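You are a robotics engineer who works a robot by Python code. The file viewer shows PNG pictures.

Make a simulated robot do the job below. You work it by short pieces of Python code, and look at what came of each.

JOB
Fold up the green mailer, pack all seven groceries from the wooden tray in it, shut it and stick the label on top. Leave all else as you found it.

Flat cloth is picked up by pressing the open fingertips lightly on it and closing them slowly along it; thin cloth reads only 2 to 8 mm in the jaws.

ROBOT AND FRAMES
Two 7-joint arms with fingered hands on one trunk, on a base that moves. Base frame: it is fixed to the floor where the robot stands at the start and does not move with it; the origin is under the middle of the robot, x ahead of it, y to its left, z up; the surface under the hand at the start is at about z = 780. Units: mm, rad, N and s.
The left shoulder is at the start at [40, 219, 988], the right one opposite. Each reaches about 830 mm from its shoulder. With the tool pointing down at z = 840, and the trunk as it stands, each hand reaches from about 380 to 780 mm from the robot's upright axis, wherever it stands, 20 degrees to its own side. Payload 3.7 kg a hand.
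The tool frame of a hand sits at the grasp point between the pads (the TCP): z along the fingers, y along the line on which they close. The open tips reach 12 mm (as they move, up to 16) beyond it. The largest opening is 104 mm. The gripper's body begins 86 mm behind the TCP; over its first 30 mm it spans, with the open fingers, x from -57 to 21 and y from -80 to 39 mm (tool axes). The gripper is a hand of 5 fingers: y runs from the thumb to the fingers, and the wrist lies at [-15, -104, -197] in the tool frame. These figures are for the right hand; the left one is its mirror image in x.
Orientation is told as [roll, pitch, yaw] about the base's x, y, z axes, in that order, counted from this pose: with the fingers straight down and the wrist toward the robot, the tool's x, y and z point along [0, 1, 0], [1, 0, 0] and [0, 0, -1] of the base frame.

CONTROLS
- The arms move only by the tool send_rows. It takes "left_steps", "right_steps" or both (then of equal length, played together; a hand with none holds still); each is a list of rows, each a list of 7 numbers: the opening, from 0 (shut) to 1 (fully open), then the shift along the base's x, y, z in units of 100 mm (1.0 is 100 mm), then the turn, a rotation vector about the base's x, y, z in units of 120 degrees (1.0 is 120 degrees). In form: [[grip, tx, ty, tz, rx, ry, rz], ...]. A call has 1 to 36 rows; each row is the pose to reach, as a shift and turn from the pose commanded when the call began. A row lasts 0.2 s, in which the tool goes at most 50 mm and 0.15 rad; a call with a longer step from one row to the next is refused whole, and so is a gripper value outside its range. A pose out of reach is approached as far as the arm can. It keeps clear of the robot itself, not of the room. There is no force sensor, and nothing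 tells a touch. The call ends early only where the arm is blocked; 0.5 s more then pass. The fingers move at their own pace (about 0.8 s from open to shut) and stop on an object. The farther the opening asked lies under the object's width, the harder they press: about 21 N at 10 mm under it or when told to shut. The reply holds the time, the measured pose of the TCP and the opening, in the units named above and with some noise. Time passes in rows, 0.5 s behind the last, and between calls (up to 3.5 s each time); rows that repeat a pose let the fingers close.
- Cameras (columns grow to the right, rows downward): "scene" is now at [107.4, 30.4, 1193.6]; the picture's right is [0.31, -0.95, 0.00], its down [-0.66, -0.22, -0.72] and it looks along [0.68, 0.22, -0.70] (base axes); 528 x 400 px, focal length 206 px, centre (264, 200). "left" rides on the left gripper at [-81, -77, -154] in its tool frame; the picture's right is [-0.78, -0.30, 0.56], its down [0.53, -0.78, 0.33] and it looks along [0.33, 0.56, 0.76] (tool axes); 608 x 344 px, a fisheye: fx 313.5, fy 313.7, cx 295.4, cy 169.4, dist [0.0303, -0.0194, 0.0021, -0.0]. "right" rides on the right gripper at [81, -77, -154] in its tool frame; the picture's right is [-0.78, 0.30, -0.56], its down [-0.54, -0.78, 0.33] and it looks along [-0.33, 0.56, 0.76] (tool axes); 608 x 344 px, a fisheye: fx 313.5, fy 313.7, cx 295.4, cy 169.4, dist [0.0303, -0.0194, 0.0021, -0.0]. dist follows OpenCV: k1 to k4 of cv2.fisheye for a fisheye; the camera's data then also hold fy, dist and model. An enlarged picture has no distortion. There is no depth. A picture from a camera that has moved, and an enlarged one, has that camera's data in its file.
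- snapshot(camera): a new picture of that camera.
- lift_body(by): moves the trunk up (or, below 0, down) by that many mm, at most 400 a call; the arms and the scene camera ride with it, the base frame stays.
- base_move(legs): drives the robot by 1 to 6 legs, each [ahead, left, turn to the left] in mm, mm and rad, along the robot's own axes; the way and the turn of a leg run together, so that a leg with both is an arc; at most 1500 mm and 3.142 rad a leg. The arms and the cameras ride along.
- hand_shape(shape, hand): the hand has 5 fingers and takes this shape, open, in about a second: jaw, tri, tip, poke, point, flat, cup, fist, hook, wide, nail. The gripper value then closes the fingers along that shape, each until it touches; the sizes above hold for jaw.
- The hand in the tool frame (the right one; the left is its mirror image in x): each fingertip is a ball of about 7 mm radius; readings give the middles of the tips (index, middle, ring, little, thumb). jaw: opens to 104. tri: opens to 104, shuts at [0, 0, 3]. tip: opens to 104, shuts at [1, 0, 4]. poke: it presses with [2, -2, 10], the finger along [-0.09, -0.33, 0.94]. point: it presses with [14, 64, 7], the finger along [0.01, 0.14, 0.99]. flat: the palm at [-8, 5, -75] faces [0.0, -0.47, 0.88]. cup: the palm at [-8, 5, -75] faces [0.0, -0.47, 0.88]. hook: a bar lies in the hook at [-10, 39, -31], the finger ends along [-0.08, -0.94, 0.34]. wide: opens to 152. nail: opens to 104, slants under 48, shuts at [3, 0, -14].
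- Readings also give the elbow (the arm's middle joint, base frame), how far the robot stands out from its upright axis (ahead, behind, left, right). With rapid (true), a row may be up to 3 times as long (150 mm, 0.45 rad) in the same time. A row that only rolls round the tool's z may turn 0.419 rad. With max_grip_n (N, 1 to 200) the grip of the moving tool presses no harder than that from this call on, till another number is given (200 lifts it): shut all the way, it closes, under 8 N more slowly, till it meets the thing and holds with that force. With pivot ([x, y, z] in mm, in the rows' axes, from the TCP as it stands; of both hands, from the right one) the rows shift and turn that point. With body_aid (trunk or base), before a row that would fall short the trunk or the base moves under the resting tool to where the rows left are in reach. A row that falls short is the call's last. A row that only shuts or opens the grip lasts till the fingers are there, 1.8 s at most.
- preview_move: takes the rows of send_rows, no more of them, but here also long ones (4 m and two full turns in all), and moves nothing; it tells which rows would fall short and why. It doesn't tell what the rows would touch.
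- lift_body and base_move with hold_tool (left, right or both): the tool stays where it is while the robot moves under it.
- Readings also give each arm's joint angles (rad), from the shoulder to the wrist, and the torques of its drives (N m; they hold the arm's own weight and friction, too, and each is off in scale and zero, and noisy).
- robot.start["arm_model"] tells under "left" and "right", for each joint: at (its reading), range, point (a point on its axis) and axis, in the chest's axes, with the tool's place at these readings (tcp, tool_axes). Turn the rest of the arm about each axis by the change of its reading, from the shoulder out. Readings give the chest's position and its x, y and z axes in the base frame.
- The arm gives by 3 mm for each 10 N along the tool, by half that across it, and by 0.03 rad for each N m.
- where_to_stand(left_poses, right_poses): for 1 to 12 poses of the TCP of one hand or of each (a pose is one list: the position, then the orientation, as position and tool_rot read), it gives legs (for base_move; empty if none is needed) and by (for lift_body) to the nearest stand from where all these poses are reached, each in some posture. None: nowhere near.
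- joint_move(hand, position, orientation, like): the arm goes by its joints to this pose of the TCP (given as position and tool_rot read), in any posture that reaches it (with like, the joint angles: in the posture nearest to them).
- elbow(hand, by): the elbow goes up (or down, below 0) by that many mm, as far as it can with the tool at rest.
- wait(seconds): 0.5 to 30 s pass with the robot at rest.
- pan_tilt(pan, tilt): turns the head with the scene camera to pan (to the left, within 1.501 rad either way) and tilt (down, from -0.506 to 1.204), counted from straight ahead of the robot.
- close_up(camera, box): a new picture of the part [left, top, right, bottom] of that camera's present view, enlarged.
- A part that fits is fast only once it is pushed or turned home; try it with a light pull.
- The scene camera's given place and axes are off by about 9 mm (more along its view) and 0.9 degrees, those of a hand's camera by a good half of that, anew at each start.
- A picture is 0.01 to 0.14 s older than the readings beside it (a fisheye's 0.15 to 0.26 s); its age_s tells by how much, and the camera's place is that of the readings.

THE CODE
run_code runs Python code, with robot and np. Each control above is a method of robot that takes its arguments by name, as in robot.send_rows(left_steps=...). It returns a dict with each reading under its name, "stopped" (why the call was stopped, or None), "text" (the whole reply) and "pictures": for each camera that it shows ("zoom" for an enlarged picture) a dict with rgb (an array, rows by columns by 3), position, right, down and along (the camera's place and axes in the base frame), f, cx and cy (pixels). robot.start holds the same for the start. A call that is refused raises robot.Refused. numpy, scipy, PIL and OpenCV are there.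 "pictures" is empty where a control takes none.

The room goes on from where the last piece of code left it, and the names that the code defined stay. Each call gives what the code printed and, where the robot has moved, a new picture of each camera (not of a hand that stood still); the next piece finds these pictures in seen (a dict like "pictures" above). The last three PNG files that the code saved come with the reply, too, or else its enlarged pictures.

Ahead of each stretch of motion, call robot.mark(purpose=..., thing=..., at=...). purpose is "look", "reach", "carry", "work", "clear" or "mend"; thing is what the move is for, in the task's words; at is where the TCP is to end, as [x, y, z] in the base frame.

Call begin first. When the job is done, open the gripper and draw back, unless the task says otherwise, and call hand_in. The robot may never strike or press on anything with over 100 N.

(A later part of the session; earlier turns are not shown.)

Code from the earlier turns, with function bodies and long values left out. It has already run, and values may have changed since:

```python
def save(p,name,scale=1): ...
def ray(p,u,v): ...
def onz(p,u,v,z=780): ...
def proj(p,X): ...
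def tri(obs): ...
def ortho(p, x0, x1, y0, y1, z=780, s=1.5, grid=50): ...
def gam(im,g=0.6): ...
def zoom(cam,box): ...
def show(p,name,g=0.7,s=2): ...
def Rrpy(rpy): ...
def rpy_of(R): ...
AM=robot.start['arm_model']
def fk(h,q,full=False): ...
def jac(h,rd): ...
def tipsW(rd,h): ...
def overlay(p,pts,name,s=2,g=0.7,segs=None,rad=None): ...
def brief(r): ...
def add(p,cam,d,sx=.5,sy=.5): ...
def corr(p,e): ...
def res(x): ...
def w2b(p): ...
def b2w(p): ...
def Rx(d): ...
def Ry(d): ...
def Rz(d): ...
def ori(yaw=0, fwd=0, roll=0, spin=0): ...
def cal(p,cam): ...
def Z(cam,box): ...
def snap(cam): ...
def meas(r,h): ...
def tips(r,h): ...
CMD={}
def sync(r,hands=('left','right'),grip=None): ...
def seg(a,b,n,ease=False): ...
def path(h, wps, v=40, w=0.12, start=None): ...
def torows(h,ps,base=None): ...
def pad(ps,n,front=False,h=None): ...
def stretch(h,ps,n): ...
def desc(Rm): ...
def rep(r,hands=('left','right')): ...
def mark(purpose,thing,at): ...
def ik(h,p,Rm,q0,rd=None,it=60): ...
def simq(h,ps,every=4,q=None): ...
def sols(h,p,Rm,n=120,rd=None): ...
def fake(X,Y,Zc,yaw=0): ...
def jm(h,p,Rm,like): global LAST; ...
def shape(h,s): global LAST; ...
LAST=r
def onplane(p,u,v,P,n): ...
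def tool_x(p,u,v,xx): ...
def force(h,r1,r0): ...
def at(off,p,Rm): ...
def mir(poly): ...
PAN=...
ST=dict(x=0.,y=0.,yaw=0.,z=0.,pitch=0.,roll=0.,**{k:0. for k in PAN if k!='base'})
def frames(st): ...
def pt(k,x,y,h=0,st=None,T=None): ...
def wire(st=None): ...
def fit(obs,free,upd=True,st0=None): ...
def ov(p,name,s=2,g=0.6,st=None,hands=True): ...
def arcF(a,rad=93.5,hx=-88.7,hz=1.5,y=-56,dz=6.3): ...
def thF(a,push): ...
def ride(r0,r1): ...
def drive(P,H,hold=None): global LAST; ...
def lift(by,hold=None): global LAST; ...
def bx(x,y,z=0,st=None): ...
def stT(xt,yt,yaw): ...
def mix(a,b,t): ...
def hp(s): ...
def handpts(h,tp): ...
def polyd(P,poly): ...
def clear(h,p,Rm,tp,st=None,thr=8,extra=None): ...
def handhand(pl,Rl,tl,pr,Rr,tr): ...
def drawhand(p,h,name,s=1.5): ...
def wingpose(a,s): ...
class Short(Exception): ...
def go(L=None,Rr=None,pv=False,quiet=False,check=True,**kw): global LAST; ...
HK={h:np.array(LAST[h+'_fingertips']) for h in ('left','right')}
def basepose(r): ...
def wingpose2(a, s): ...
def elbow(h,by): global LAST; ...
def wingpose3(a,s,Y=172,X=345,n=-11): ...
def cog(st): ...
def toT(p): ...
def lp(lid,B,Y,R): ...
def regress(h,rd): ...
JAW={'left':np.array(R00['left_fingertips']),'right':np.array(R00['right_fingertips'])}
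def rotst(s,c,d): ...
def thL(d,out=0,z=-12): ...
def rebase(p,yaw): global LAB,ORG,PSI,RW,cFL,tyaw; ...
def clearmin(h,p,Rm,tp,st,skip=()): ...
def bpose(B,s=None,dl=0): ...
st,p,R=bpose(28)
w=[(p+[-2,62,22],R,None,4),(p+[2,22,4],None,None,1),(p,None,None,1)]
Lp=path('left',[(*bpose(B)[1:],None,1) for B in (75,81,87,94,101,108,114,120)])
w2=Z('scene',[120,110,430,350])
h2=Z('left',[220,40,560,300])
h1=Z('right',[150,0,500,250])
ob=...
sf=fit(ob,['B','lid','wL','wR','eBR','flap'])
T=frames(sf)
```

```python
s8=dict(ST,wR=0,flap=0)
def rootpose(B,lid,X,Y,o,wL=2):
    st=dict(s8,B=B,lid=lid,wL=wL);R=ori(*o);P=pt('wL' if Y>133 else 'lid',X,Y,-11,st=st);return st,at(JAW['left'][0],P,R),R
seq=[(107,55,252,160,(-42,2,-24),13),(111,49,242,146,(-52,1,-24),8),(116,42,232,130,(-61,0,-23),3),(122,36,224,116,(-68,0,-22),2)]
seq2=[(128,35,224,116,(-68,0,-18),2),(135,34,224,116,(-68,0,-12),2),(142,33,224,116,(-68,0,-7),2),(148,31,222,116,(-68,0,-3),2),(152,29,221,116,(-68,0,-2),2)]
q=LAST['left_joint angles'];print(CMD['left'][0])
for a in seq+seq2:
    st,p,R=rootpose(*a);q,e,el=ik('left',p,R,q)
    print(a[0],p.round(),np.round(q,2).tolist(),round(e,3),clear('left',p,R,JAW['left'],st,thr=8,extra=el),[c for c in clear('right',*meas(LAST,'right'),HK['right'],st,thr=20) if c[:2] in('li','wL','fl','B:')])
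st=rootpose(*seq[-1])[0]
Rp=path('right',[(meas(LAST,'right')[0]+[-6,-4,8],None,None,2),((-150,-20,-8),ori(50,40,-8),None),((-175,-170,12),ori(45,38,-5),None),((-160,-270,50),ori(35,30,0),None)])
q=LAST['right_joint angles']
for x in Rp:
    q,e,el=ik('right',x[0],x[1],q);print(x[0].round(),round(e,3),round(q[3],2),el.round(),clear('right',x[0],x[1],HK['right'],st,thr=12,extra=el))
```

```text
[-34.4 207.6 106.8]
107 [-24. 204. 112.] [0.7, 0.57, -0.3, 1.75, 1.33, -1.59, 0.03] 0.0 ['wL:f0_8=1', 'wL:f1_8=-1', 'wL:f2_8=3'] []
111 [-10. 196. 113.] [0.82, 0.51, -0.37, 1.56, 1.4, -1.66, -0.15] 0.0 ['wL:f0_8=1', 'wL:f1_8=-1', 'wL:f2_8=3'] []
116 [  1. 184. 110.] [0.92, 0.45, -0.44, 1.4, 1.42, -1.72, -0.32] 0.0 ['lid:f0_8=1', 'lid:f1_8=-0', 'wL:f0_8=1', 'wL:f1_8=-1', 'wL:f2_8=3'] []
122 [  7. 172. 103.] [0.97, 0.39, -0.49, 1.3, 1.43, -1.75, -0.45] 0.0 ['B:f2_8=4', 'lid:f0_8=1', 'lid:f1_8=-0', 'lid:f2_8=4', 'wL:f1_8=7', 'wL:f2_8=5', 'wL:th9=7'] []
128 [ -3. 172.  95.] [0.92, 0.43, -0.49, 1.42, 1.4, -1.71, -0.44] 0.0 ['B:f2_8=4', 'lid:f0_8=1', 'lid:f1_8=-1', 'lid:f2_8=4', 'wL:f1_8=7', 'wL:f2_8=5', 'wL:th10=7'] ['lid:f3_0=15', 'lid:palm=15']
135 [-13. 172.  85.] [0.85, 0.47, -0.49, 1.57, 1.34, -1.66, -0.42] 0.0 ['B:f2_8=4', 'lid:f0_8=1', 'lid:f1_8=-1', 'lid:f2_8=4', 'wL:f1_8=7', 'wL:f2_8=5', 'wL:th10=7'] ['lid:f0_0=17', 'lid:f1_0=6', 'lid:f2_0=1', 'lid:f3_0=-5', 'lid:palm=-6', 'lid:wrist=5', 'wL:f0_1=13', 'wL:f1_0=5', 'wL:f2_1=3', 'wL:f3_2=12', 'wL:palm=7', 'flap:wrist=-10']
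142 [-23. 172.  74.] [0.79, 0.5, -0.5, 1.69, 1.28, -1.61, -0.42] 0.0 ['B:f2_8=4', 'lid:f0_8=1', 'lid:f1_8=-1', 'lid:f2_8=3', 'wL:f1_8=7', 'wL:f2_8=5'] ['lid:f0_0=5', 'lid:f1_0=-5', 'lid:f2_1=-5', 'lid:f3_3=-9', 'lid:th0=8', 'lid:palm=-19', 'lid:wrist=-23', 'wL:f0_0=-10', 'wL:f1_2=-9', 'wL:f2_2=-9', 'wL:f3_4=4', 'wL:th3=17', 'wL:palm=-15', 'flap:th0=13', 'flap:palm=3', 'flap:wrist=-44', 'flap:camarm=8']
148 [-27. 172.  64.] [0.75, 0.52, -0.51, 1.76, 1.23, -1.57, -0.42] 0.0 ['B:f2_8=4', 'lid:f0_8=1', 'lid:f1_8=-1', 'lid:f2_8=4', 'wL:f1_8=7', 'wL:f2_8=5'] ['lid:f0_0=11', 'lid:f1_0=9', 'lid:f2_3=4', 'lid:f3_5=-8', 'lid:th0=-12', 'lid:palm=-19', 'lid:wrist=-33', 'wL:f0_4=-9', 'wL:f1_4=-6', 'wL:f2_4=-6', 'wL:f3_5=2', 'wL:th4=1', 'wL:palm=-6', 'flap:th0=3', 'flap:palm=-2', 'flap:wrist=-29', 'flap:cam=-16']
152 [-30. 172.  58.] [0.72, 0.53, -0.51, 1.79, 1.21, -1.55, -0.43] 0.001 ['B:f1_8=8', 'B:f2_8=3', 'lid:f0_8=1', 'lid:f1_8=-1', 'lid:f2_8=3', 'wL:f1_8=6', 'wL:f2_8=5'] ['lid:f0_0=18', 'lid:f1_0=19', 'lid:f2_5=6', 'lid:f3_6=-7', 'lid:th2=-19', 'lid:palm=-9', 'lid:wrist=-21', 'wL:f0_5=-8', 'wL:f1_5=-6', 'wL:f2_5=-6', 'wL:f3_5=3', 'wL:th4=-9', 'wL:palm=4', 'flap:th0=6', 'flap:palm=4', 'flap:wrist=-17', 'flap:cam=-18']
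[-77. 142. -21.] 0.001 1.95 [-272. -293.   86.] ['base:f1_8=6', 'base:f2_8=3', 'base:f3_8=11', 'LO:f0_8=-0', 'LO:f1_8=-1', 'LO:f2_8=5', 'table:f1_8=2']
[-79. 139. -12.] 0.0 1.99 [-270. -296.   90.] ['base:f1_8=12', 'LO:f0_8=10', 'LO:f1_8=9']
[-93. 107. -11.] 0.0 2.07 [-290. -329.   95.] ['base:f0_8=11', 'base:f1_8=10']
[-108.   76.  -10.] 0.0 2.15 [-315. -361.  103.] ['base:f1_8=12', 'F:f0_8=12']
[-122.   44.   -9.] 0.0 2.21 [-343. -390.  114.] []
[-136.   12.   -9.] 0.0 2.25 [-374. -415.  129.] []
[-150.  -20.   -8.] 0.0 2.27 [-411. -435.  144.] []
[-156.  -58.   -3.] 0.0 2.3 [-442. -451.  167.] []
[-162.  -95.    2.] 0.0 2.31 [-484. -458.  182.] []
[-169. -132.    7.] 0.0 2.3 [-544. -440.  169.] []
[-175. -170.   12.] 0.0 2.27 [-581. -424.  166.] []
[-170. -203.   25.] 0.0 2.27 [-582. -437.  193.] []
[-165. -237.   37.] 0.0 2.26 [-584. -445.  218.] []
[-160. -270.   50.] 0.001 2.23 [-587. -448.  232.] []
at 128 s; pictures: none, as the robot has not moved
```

```python
import inspect
print(ST)
print(seq); print(seq2); print(len(Rp))
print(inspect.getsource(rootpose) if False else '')
for h in ['left','right']:
    print(h, CMD[h] if isinstance(CMD,dict) else CMD)
p=snap('scene'); show(p,'a.png',1.0,2)
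```

```text
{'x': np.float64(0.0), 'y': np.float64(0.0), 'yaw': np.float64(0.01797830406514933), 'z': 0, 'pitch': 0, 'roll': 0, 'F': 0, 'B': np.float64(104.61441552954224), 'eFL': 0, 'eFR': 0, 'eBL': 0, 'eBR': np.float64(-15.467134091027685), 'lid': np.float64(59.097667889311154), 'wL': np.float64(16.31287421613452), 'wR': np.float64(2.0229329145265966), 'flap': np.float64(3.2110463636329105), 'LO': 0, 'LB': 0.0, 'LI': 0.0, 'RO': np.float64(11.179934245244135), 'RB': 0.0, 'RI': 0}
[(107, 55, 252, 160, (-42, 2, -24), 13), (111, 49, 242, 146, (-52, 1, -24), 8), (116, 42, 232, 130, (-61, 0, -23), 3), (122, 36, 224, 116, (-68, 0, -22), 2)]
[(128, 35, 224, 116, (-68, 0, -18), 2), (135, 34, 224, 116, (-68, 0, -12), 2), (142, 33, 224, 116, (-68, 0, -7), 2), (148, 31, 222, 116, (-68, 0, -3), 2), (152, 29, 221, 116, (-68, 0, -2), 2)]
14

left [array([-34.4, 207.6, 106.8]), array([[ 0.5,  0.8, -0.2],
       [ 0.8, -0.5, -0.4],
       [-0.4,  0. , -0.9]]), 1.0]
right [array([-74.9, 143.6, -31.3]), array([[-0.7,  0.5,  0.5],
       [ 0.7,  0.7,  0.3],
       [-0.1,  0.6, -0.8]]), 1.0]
at 128 s; pictures: a.png
```

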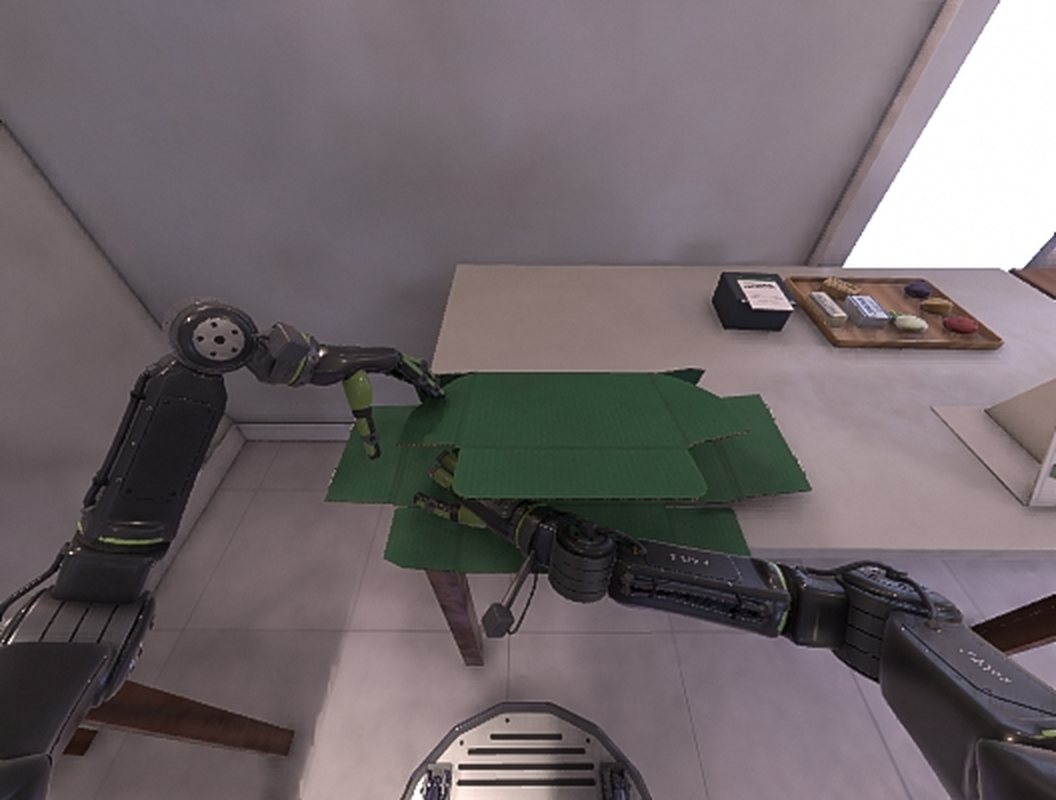

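```python
import types
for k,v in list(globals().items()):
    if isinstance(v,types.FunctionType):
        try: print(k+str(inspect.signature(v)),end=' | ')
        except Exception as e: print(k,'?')
print()
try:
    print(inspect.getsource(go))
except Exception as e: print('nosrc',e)
for a in seq+seq2:
    st,p,R=rootpose(*a); print(a,p)
for r in Rp: print(r[0], r[2])
print(JAW['left']); print(HK['right']); print(PAN.keys() if isinstance(PAN,dict) else PAN)
```

```text
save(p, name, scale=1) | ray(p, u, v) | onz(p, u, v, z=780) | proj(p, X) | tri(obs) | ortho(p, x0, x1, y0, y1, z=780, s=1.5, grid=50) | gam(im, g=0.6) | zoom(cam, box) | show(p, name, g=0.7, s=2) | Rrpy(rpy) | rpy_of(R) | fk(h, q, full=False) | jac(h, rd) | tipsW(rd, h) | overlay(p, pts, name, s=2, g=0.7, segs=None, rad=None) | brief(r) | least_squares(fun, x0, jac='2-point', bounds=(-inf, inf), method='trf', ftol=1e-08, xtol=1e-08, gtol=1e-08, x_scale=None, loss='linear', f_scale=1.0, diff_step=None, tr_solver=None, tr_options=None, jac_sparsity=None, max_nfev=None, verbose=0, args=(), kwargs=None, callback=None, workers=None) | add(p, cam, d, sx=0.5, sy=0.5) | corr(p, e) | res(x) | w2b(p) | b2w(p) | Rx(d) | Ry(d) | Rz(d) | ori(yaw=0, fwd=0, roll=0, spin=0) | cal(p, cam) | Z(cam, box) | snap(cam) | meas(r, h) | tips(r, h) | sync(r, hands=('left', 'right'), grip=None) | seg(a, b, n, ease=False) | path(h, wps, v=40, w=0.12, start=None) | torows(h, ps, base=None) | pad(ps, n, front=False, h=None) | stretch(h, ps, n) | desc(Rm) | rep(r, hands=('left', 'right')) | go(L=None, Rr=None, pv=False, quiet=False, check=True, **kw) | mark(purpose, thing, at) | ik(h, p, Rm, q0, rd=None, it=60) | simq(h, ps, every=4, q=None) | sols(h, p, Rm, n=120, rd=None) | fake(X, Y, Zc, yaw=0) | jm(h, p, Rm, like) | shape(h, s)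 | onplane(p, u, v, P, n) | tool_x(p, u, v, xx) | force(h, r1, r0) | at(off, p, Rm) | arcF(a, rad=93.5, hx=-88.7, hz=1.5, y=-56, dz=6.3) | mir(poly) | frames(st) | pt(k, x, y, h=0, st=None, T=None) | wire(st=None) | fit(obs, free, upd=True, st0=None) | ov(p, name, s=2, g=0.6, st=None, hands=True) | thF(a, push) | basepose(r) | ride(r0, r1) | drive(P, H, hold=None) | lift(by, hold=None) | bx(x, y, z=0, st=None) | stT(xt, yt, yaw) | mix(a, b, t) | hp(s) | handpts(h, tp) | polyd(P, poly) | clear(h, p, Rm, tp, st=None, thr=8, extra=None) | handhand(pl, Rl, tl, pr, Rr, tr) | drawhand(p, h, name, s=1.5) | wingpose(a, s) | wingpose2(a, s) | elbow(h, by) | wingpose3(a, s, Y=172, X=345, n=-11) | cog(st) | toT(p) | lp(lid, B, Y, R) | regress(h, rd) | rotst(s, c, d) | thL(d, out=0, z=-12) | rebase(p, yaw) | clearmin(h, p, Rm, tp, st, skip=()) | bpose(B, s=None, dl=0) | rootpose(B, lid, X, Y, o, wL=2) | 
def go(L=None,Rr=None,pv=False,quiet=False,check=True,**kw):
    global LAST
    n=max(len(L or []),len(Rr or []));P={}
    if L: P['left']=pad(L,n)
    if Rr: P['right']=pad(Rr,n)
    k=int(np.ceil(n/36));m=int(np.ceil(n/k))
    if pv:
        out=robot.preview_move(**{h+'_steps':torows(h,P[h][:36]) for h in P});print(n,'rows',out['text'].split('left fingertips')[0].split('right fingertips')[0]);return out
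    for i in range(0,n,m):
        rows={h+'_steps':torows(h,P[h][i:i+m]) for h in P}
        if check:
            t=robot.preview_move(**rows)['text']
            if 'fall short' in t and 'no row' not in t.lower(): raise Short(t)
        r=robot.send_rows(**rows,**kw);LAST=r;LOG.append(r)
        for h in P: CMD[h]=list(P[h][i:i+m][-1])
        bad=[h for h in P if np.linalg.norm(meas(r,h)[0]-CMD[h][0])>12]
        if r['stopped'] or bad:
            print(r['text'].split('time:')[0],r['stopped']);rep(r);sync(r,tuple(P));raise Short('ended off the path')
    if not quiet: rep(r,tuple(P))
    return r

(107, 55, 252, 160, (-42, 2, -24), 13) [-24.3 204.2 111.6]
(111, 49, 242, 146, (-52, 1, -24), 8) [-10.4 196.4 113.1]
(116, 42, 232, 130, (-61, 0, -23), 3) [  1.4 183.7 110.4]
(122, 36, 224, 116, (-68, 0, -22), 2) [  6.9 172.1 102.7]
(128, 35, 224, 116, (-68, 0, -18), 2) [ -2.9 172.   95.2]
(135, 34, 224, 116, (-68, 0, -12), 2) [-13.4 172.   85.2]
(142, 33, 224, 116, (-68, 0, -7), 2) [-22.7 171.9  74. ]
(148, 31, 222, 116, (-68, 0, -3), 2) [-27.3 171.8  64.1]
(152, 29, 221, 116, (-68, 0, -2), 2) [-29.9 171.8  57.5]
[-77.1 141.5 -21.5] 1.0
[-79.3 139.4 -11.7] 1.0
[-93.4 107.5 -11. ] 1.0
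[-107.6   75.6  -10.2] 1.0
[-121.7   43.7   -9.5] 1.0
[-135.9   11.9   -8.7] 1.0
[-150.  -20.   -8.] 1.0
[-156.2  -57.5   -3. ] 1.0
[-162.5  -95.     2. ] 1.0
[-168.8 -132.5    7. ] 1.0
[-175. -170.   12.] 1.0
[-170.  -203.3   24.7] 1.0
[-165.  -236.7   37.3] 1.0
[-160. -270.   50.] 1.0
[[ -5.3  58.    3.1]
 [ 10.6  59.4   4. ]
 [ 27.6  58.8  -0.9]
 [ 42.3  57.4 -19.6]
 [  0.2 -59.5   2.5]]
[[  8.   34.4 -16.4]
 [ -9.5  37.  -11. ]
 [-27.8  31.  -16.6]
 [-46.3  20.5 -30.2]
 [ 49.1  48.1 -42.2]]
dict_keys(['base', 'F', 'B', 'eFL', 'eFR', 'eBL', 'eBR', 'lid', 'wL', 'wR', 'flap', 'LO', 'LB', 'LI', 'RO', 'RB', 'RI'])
at 128 s; pictures: none, as the robot has not moved
```

```python
Lp=path('left',[(*rootpose(*a)[1:],None,2) for a in seq])
mark('work','back wall of the mailer',Lp[-1][0])
r=go(Lp)
p=snap('scene'); st=rootpose(*seq[-1])[0]; ov(p,'a.png',2,0.7,st=st)
z=Z('scene',[150,150,410,300]); ov(z,'b.png',2,0.7,st=st)
show(snap('right'),'c.png',0.7,2)
```

```text
t 130.0 stopped None
 left p [  7.1 170.8 104.3] err [ 0.2 -1.3  1.6] yfr [-68.4   0.5 -22.1] w 102.9 jaw q [0.96, 0.39, -0.48, 1.31, 1.43, -1.76, -0.44] elb [-205.  384.  158.]
at 130 s; pictures: scene, left, a.png, b.png, c.png
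```

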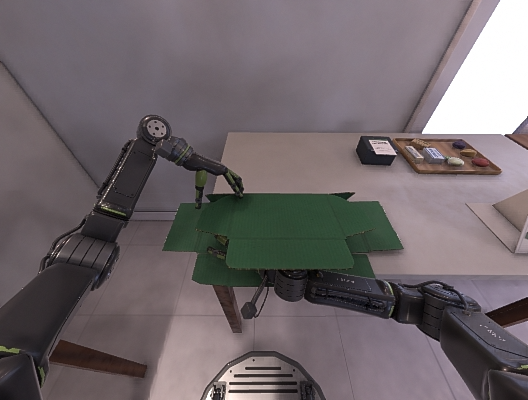

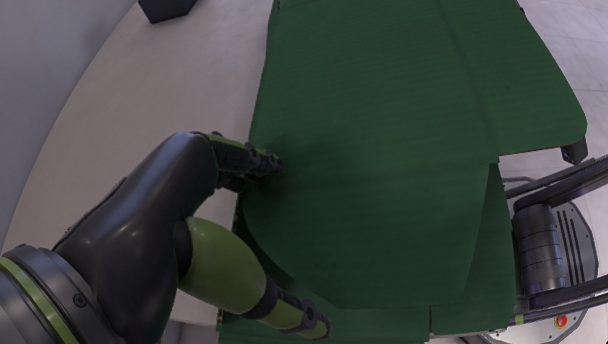

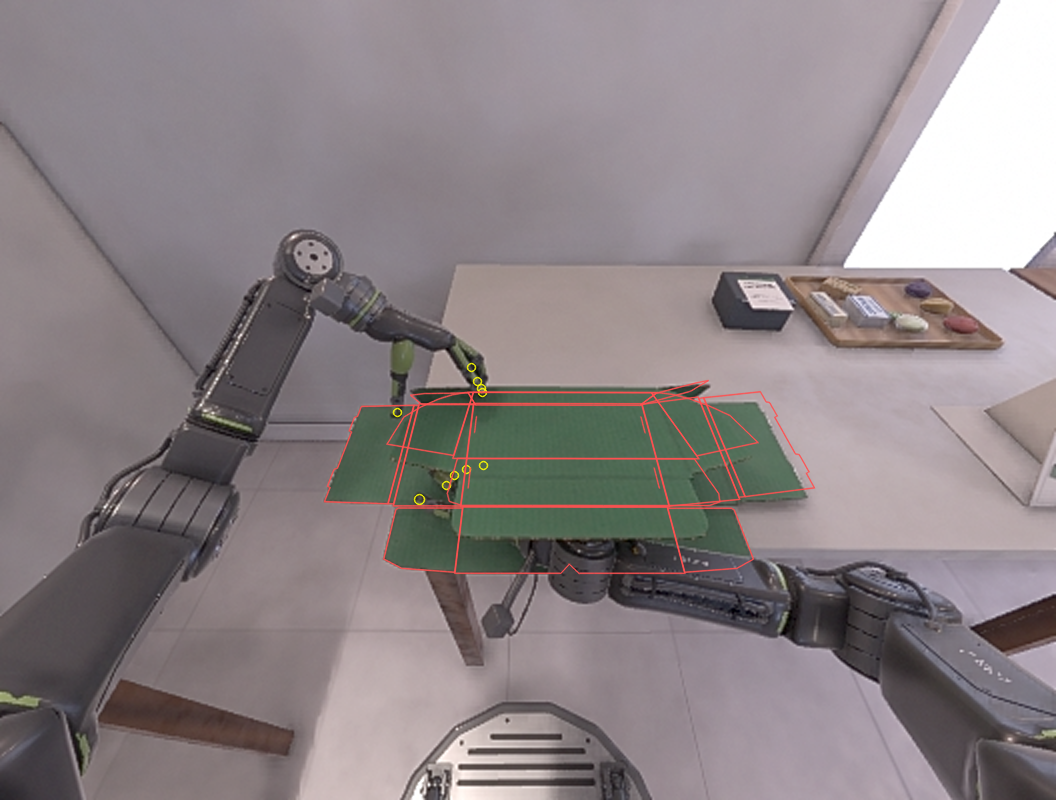

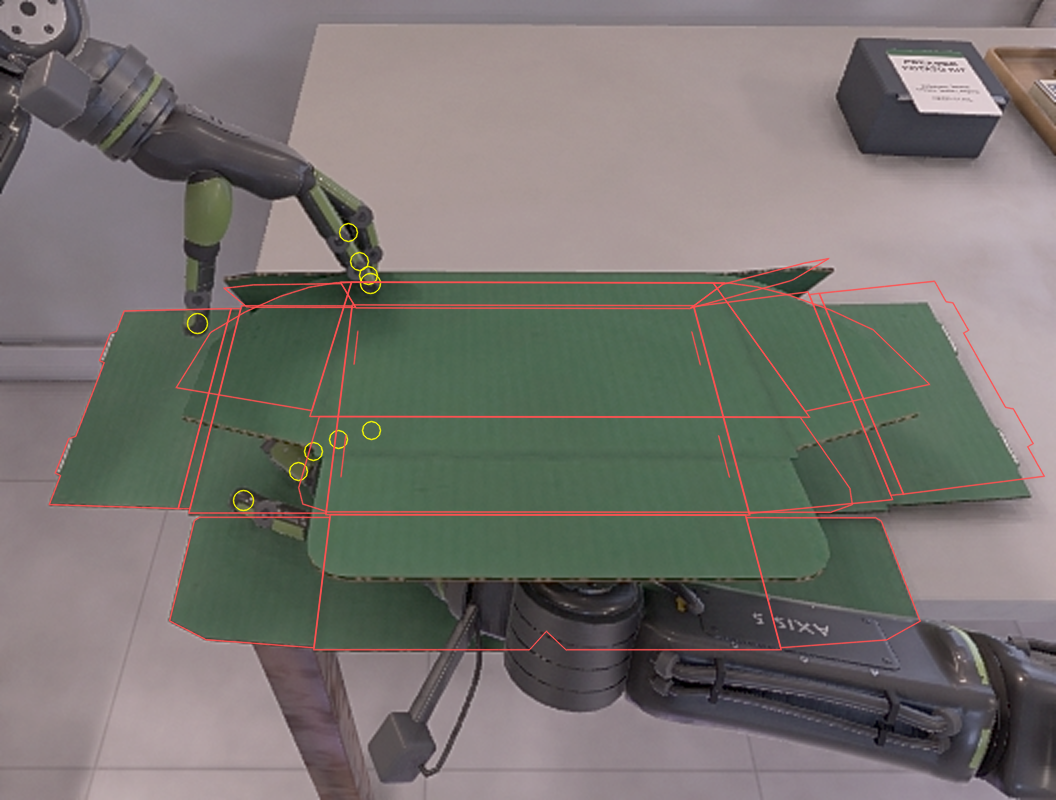

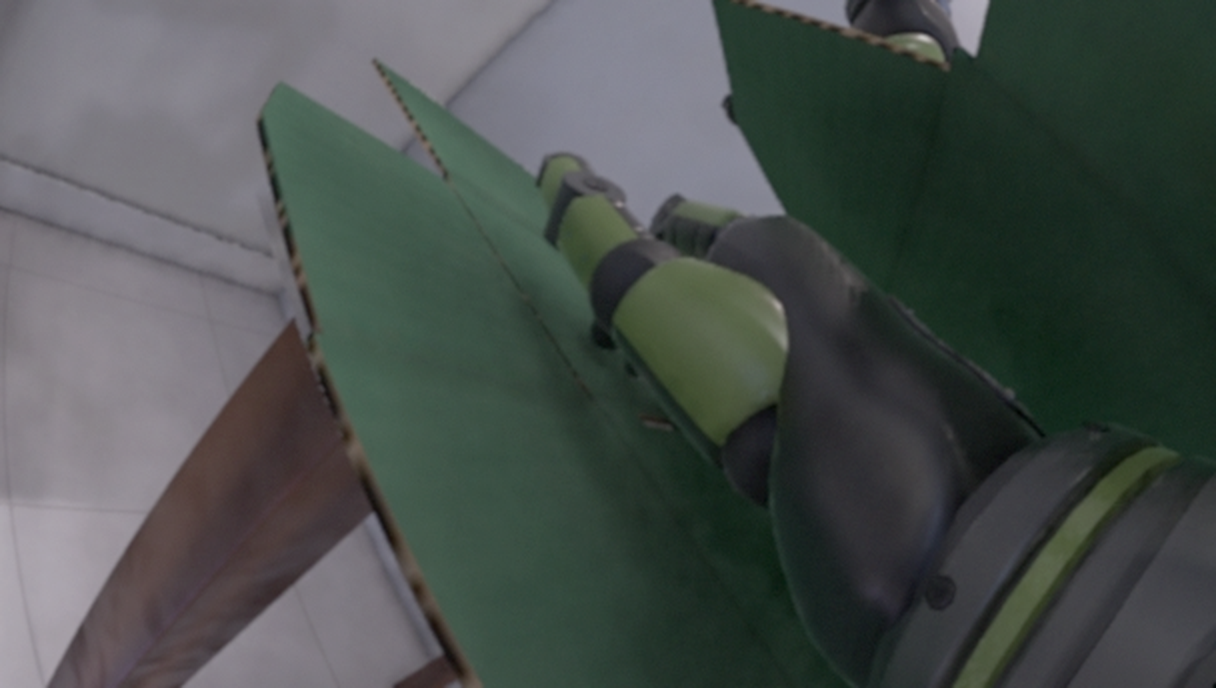

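```python
fit([(z,2,{'wL2':(184,418),'wR2':(917,415),'flapL':(326,578),'flapR':(812,578),'eBL1':(225,275),'eBR1':(832,268),'RIb':(927,303),'RIf':(1030,496),'LIf':(51,504),'LIb':(126,311),'eFL1':(171,620),'eFR1':(919,619)})],['x','y','yaw','B','lid','flap','wL','wR','eBL','eBR','RO'])
ov(z,'b.png',2,0.7)
zl=Z('left',[130,0,474,344]); ov(zl,'c.png',1.6,0.6)
print(tips(LAST,'left')); print(pt('B',192.5,100),pt('flap',457.5,0),pt('lid',378,0))
print(clear('left',*meas(LAST,'left'),LAST['left_fingertips'],thr=10))
print(clear('right',*meas(LAST,'right'),LAST['right_fingertips'],thr=15))
```

```text
{'x': 0.5, 'y': -0.3, 'yaw': -0.0, 'B': 121.8, 'lid': 39.9, 'flap': 23.1, 'wL': 10.7, 'wR': 8.9, 'eBL': -5.9, 'eBR': -10.1, 'RO': 3.3} res {'wL2': 0.8, 'wR2': 0.3, 'flapL': 1.4, 'flapR': 0.4, 'eBL1': 0.3, 'eBR1': 0.1, 'RIb': 1.0, 'RIf': 0.1, 'LIf': 1.3, 'LIb': 1.7, 'eFL1': 0.9, 'eFR1': 1.1}
[[ 22.  114.8 104.3]
 [ 36.2 118.1  98.2]
 [ 53.  125.7  95.2]
 [ 71.6 134.7 107. ]
 [-14.9 226.6 102.6]]
[48.2 99.7 80.6] [-205.8   -0.3  131.5] [-127.2   -0.3  138.2]
['B:f2_8=6', 'lid:f0_8=4', 'lid:f1_8=3', 'lid:f2_8=5', 'wL:f2_8=7']
['base:f1_8=8', 'base:f2_8=5', 'base:f3_8=13', 'flap:wrist=9', 'LO:f0_8=2', 'LO:f1_8=1', 'LO:f2_8=6', 'table:f1_8=4']
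at 130 s; pictures: b.png, c.png
```

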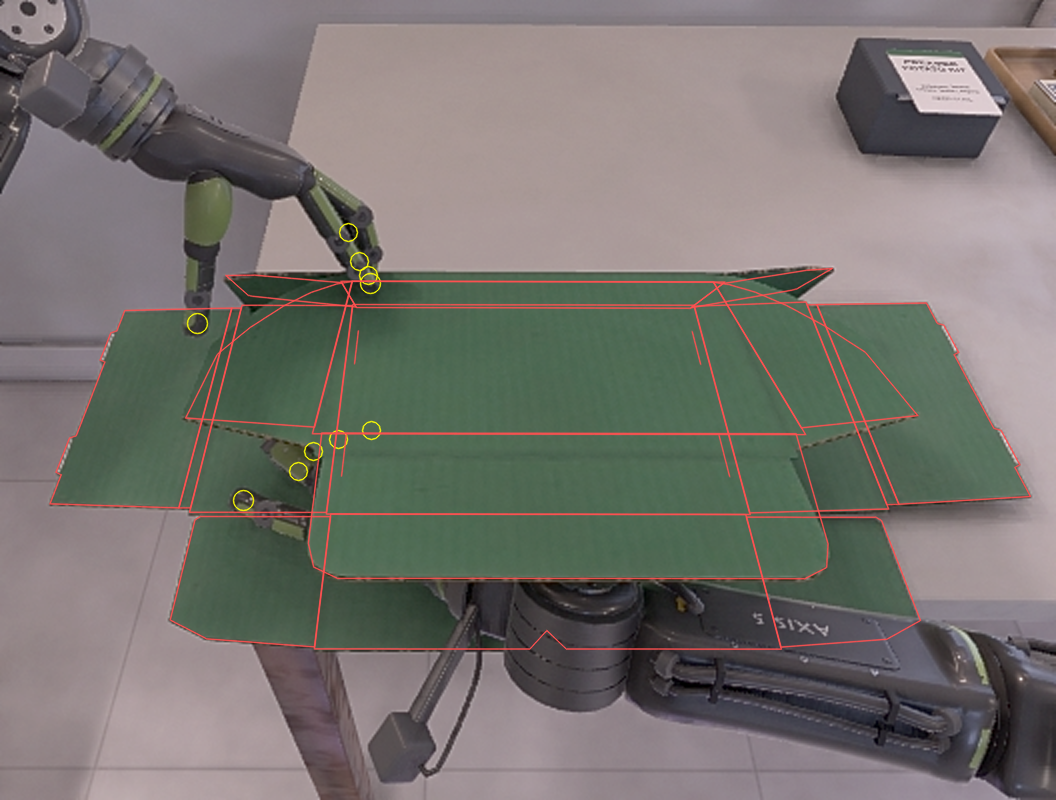

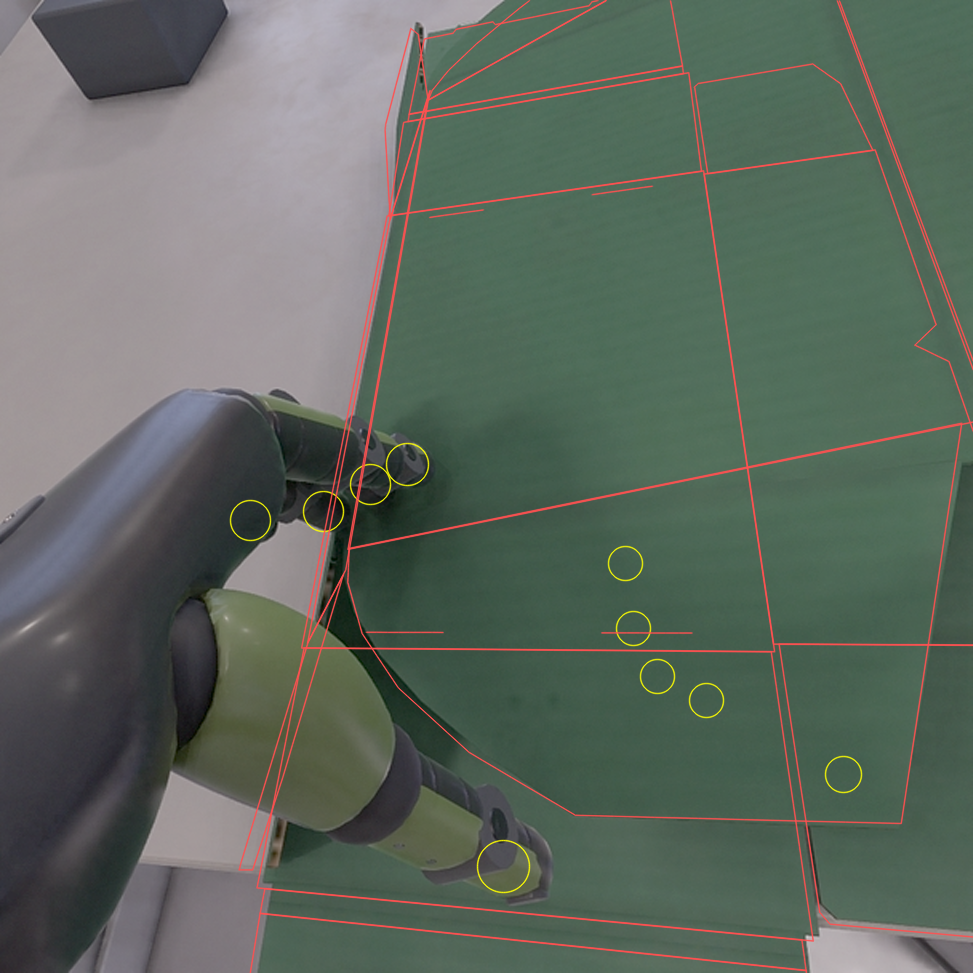

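```python
ST.update(B=113,lid=58,flap=3,wL=3,wR=3)
fit([(z,2,{'wL2':(184,418),'wR2':(917,415),'flapL':(326,578),'flapR':(812,578),'lidRf':(803,457),'eBL1':(225,275),'eBR1':(832,268),'RIb':(927,303),'RIf':(1030,496),'LIf':(51,504),'LIb':(126,311),'eFL1':(171,620),'eFR1':(919,619)}),(zl,1.6,{'eBR1':(419,24)})],['x','y','yaw','B','lid','wL','wR','eBL','eBR','RO'])
ov(z,'b.png',2,0.7); ov(zl,'c.png',1.6,0.6)
print(pt('B',192.5,100),pt('flap',457.5,0),pt('lid',378,0))
print(clear('left',*meas(LAST,'left'),LAST['left_fingertips'],thr=10))
print(clear('right',*meas(LAST,'right'),LAST['right_fingertips'],thr=15))
```

```text
{'x': 0.4, 'y': -0.5, 'yaw': -0.0, 'B': 121.0, 'lid': 45.9, 'wL': 3.2, 'wR': 1.0, 'eBL': -5.2, 'eBR': -9.0, 'RO': 3.3} res {'wL2': 0.3, 'wR2': 0.6, 'flapL': 0.6, 'flapR': 3.4, 'lidRf': 2.6, 'eBL1': 0.5, 'eBR1': 6.3, 'RIb': 0.7, 'RIf': 0.5, 'LIf': 1.1, 'LIb': 1.5, 'eFL1': 0.7, 'eFR1': 1.4}
[49.3 99.4 81.3] [-208.6   -0.5  136.8] [-130.4   -0.5  122.8]
['B:f2_8=5', 'lid:f0_8=6', 'lid:f1_8=4', 'lid:f2_8=5', 'wL:f2_8=6', 'wL:th10=9']
['base:f1_8=8', 'base:f2_8=5', 'base:f3_8=13', 'flap:wrist=13', 'LO:f0_8=2', 'LO:f1_8=1', 'LO:f2_8=6', 'table:f1_8=4']
at 130 s; pictures: b.png, c.png
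```

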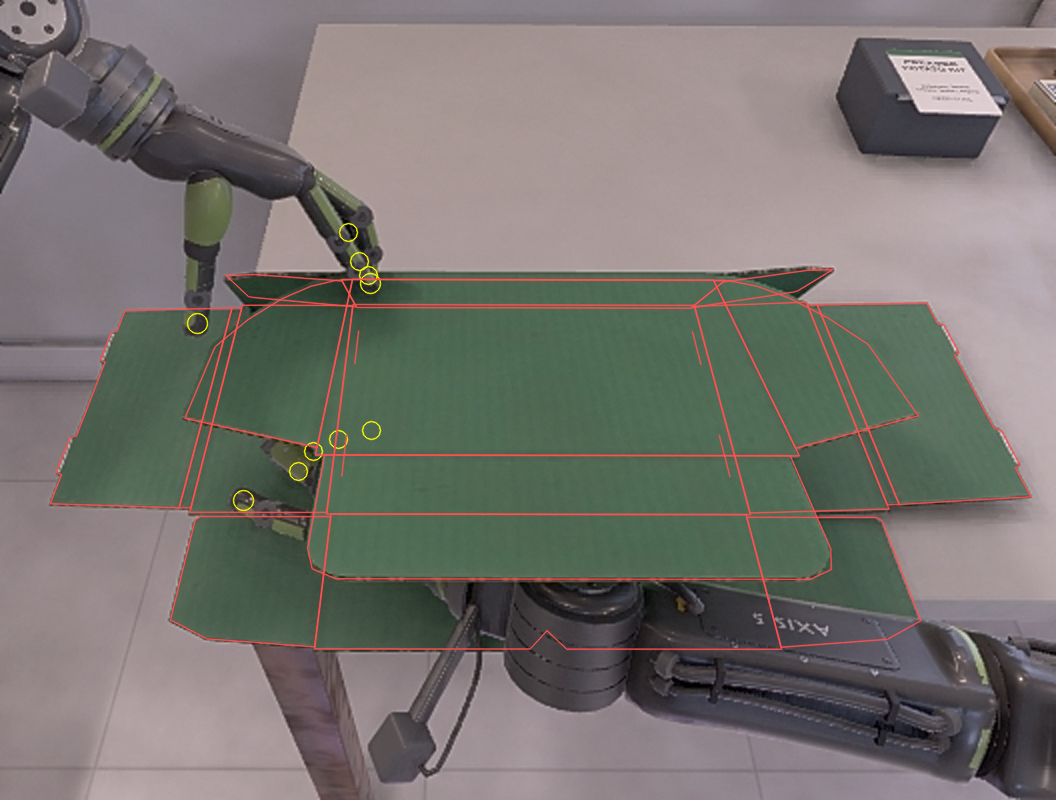

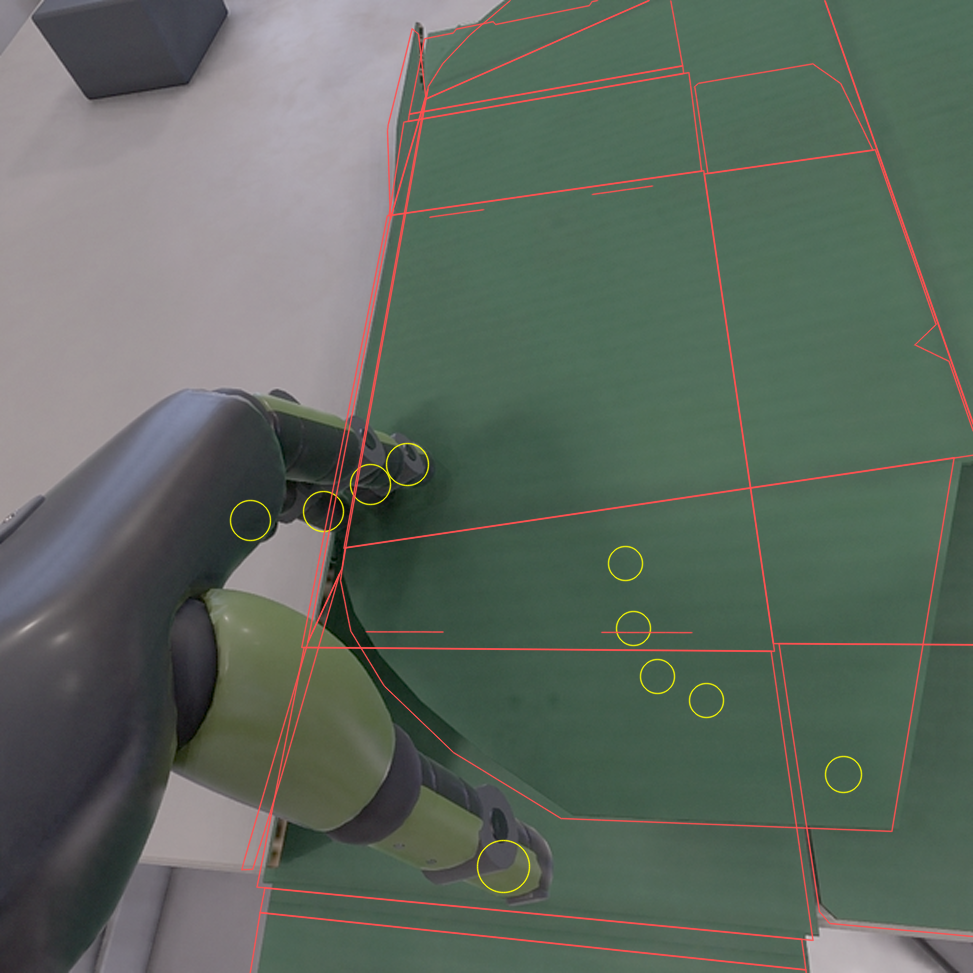

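```python
q=LAST['right_joint angles']
for p_,R_,g_ in Rp:
    q,e,el=ik('right',p_,R_,q)
    print(p_.round(),round(e,3),el.round(),clear('right',p_,R_,LAST['right_fingertips'],thr=10,extra=el))
```

```text
[-77. 142. -21.] 0.001 [-271. -294.   84.] ['base:f1_8=6', 'base:f2_8=3', 'flap:fore=7', 'LO:f0_8=-0', 'LO:f1_8=-1', 'LO:f2_8=5', 'table:f1_8=2']
[-79. 139. -12.] 0.0 [-268. -297.   88.] ['lid:f3_0=10', 'lid:palm=9', 'flap:wrist=2', 'flap:fore=-2', 'LO:f0_8=9', 'LO:f1_8=9']
[-93. 107. -11.] 0.0 [-289. -330.   93.] ['base:f1_8=10', 'flap:wrist=7', 'flap:fore=3']
[-108.   76.  -10.] 0.0 [-313. -361.  102.] []
[-122.   44.   -9.] 0.0 [-341. -390.  113.] []
[-136.   12.   -9.] 0.0 [-373. -416.  128.] []
[-150.  -20.   -8.] 0.0 [-409. -436.  144.] []
[-156.  -58.   -3.] 0.0 [-440. -452.  168.] []
[-162.  -95.    2.] 0.0 [-481. -459.  183.] []
[-169. -132.    7.] 0.001 [-547. -437.  166.] []
[-175. -170.   12.] 0.0 [-583. -420.  162.] []
[-170. -203.   25.] 0.0 [-585. -433.  189.] []
[-165. -237.   37.] 0.0 [-586. -442.  213.] []
[-160. -270.   50.] 0.001 [-588. -447.  229.] []
at 130 s; pictures: none, as the robot has not moved
```

```python
R1=CMD['right'][1]
Rp=path('right',[((-76,142,-21),None,None,1),((-84,137,-15),None,None,1),((-112,112,-14),None,None,1),((-135,70,-12),None,None,1),((-152,-20,-8),ori(45,35,-5),None,2),((-175,-170,12),ori(40,33,-2),None,4),((-160,-290,70),ori(45,20,0),None,3)])
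q=LAST['right_joint angles']
for p_,R_,g_ in Rp:
    q,e,el=ik('right',p_,R_,q)
    print(p_.round(),round(e,3),el.round(),clear('right',p_,R_,LAST['right_fingertips'],thr=10,extra=el))
go(None,Rp,pv=True);
for a in [(128,42,224,116,(-68,0,-18),2),(140,40,224,116,(-68,0,-7),2),(148,35,222,116,(-68,0,-3),2),(154,27,221,116,(-68,0,-2),2)]:
    st,p_,R_=rootpose(*a); print(a[:2],p_,pt('flap',457.5,0,st=st),clear('right',Rp[-1][0],Rp[-1][1],JAW['right'],st=st,thr=25),clear('left',p_,R_,JAW['left'],st=st,thr=6))
```

```text
[-76. 142. -21.] 0.0 [-270. -293.   85.] ['base:f1_8=6', 'base:f2_8=4', 'flap:fore=6', 'LO:f0_8=0', 'LO:f1_8=-1', 'LO:f2_8=5', 'table:f1_8=2']
[-84. 137. -15.] 0.0 [-273. -299.   86.] ['base:f1_8=7', 'base:f2_8=10', 'flap:wrist=6', 'flap:fore=2', 'LO:f0_8=6', 'LO:f1_8=5', 'table:f1_8=8']
[-112.  112.  -14.] 0.0 [-294. -325.   86.] ['base:f1_8=6', 'F:f0_8=7', 'F:f1_8=8', 'eFL:f0_8=8', 'table:f1_8=9']
[-135.   70.  -12.] 0.0 [-323. -366.  100.] ['F:f0_8=9', 'F:f1_8=8']
[-144.   25.  -10.] 0.0 [-353. -404.  123.] []
[-152.  -20.   -8.] 0.001 [-386. -435.  152.] []
[-158.  -58.   -3.] 0.0 [-411. -457.  184.] []
[-164.  -95.    2.] 0.001 [-432. -472.  221.] []
[-169. -132.    7.] 0.0 [-445. -482.  264.] []
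[-175. -170.   12.] 0.0 [-444. -486.  313.] []
[-170. -210.   31.] 0.0 [-441. -479.  374.] []
[-165. -250.   51.] 0.106 [-293. -379.  481.] []
[-160. -290.   70.] 0.266 [-285. -360.  494.] []
13 rows every row is in reach

(128, 42) [ -4.9 172.   91.7] [-220.6   -0.1  120.1] [] ['B:f2_8=0', 'lid:f0_8=1', 'lid:f1_8=-3', 'lid:f2_8=-0', 'wL:f2_8=2']
(140, 40) [-21.5 171.9  73.9] [-238.5   -0.1   60.4] [] ['B:f2_8=1', 'lid:f0_8=1', 'lid:f1_8=-2', 'lid:f2_8=1', 'wL:f2_8=2']
(148, 35) [-27.9 171.8  62.1] [-245.8   -0.1   35.9] [] ['B:f2_8=2', 'lid:f0_8=1', 'lid:f1_8=-2', 'lid:f2_8=1', 'wL:f2_8=3']
(154, 27) [-31.4 171.8  54.6] [-250.9   -0.1   36.6] [] ['B:f2_8=3', 'lid:f0_8=1', 'lid:f1_8=-1', 'lid:f2_8=3', 'wL:f2_8=5']
at 130 s; pictures: scene
```

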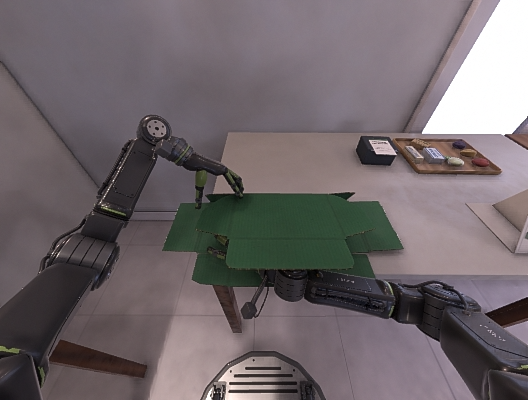

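```python
Rp=path('right',[((-76,142,-21),None,None,1),((-84,137,-15),None,None,1),((-112,112,-14),None,None,1),((-135,70,-12),None,None,1),((-152,-20,-8),ori(45,35,-5),None,2),((-170,-170,12),ori(40,33,-2),None,4),((-135,-290,55),ori(35,30,0),None,3)])
q=LAST['right_joint angles']
for p_,R_,g_ in Rp[-5:]:
    q,e,el=ik('right',p_,R_,q)
    print(p_.round(),round(e,3),el.round(),clear('right',p_,R_,LAST['right_fingertips'],thr=15,extra=el))
mark('clear','mailer blank',Rp[-1][0])
r=go(None,Rp)
z=Z('scene',[150,150,410,300]); ov(z,'b.png',2,0.7)
```

```text
[-166. -132.    7.] 0.001 [-444. -482.  262.] []
[-170. -170.   12.] 0.0 [-445. -486.  310.] []
[-158. -210.   26.] 0.0 [-444. -483.  352.] []
[-147. -250.   41.] 0.031 [-410. -466.  409.] []
[-135. -290.   55.] 0.186 [-309. -401.  466.] []
 None
t 133.8 stopped None
 left p [  7.4 170.6 102.5] err [ 0.5 -1.4 -0.2] yfr [-68.    0.1 -21.9] w 103.1 jaw q [0.96, 0.39, -0.48, 1.31, 1.42, -1.75, -0.44] elb [-205.  382.  156.]
 right p [-134.7 -290.5   68. ] err [ 0.3 -0.5 13. ] yfr [35.2 31.7 -0. ] w 40.0 hook q [-0.87, 0.97, 0.71, 2.14, -1.16, 0.59, 2.19] elb [-577. -436.  192.]
Traceback (most recent call last):
  File "code96", line 7, in <module>
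    r=go(None,Rp)
  File "code48", line 21, in go
    print(r['text'].split('time:')[0],r['stopped']);rep(r);sync(r,tuple(P));raise Short('ended off the path')
                                                                            ^^^^^^^^^^^^^^^^^^^^^^^^^^^^^^^^^
Short: ended off the path
at 134 s; pictures: scene, right
```

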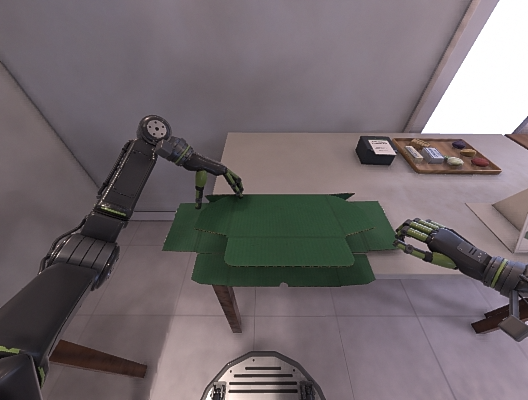

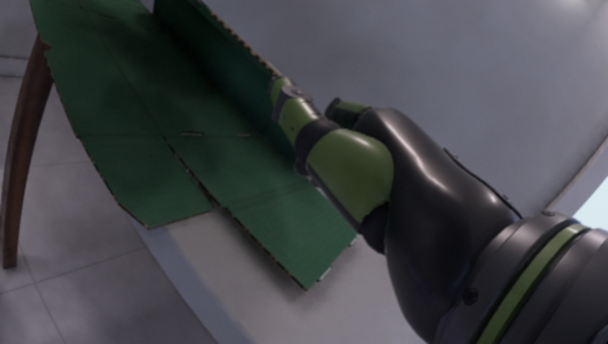

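```python
print(np.array(AM['right']['range']).round(2).tolist())
z=Z('scene',[150,150,410,300]); ov(z,'b.png',2,0.7)
zr=Z('right',[20,0,364,344]); ov(zr,'c.png',1.6,0.6)
```

```text
[[-1.15, 2.97], [-0.4, 2.57], [-2.57, 2.57], [0.03, 2.51], [-2.86, 2.86], [-2.01, 2.01], [-3.0, 3.0]]
at 134 s; pictures: b.png, c.png
```

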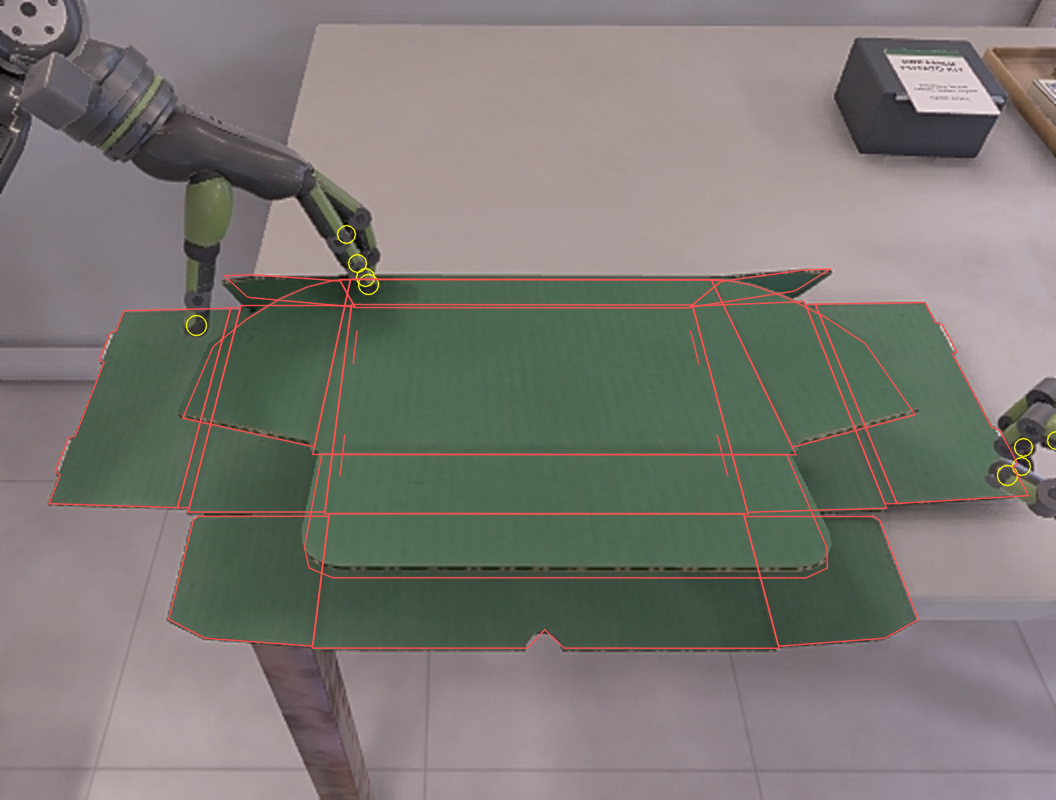

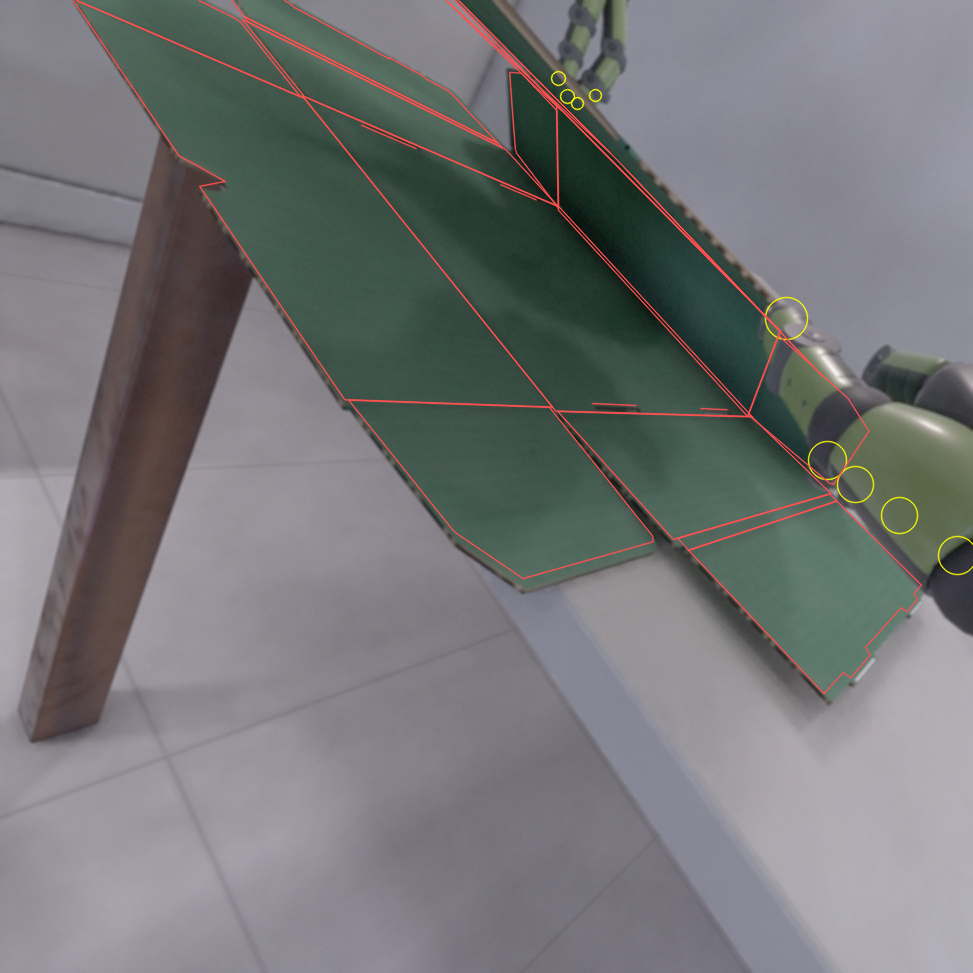

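```python
seq2=[(128,42,224,116,(-68,0,-18),2),(135,41,224,116,(-68,0,-12),2),(142,39,224,116,(-68,0,-7),2),(148,35,222,116,(-68,0,-3),2),(153,28,221,116,(-68,0,-2),2)]
Lp=path('left',[(*rootpose(*a)[1:],None,1) for a in seq2])
Lp=Lp+[Lp[-1]]
mark('work','back wall of the mailer',Lp[-1][0])
r=go(Lp)
st=rootpose(*seq2[-1])[0]
z=Z('scene',[150,150,410,300]); ov(z,'b.png',2,0.7,st=st)
zr=Z('right',[20,0,364,344]); ov(zr,'c.png',1.6,0.6,st=st)
```

```text
t 135.5 stopped None
 left p [-29.3 170.5  65.1] err [ 1.3 -1.3  9. ] yfr [-67.4   2.6  -0.9] w 103.1 jaw q [0.7, 0.53, -0.48, 1.82, 1.21, -1.53, -0.43] elb [-264.  426.  106.]
at 136 s; pictures: scene, left, b.png, c.png
```

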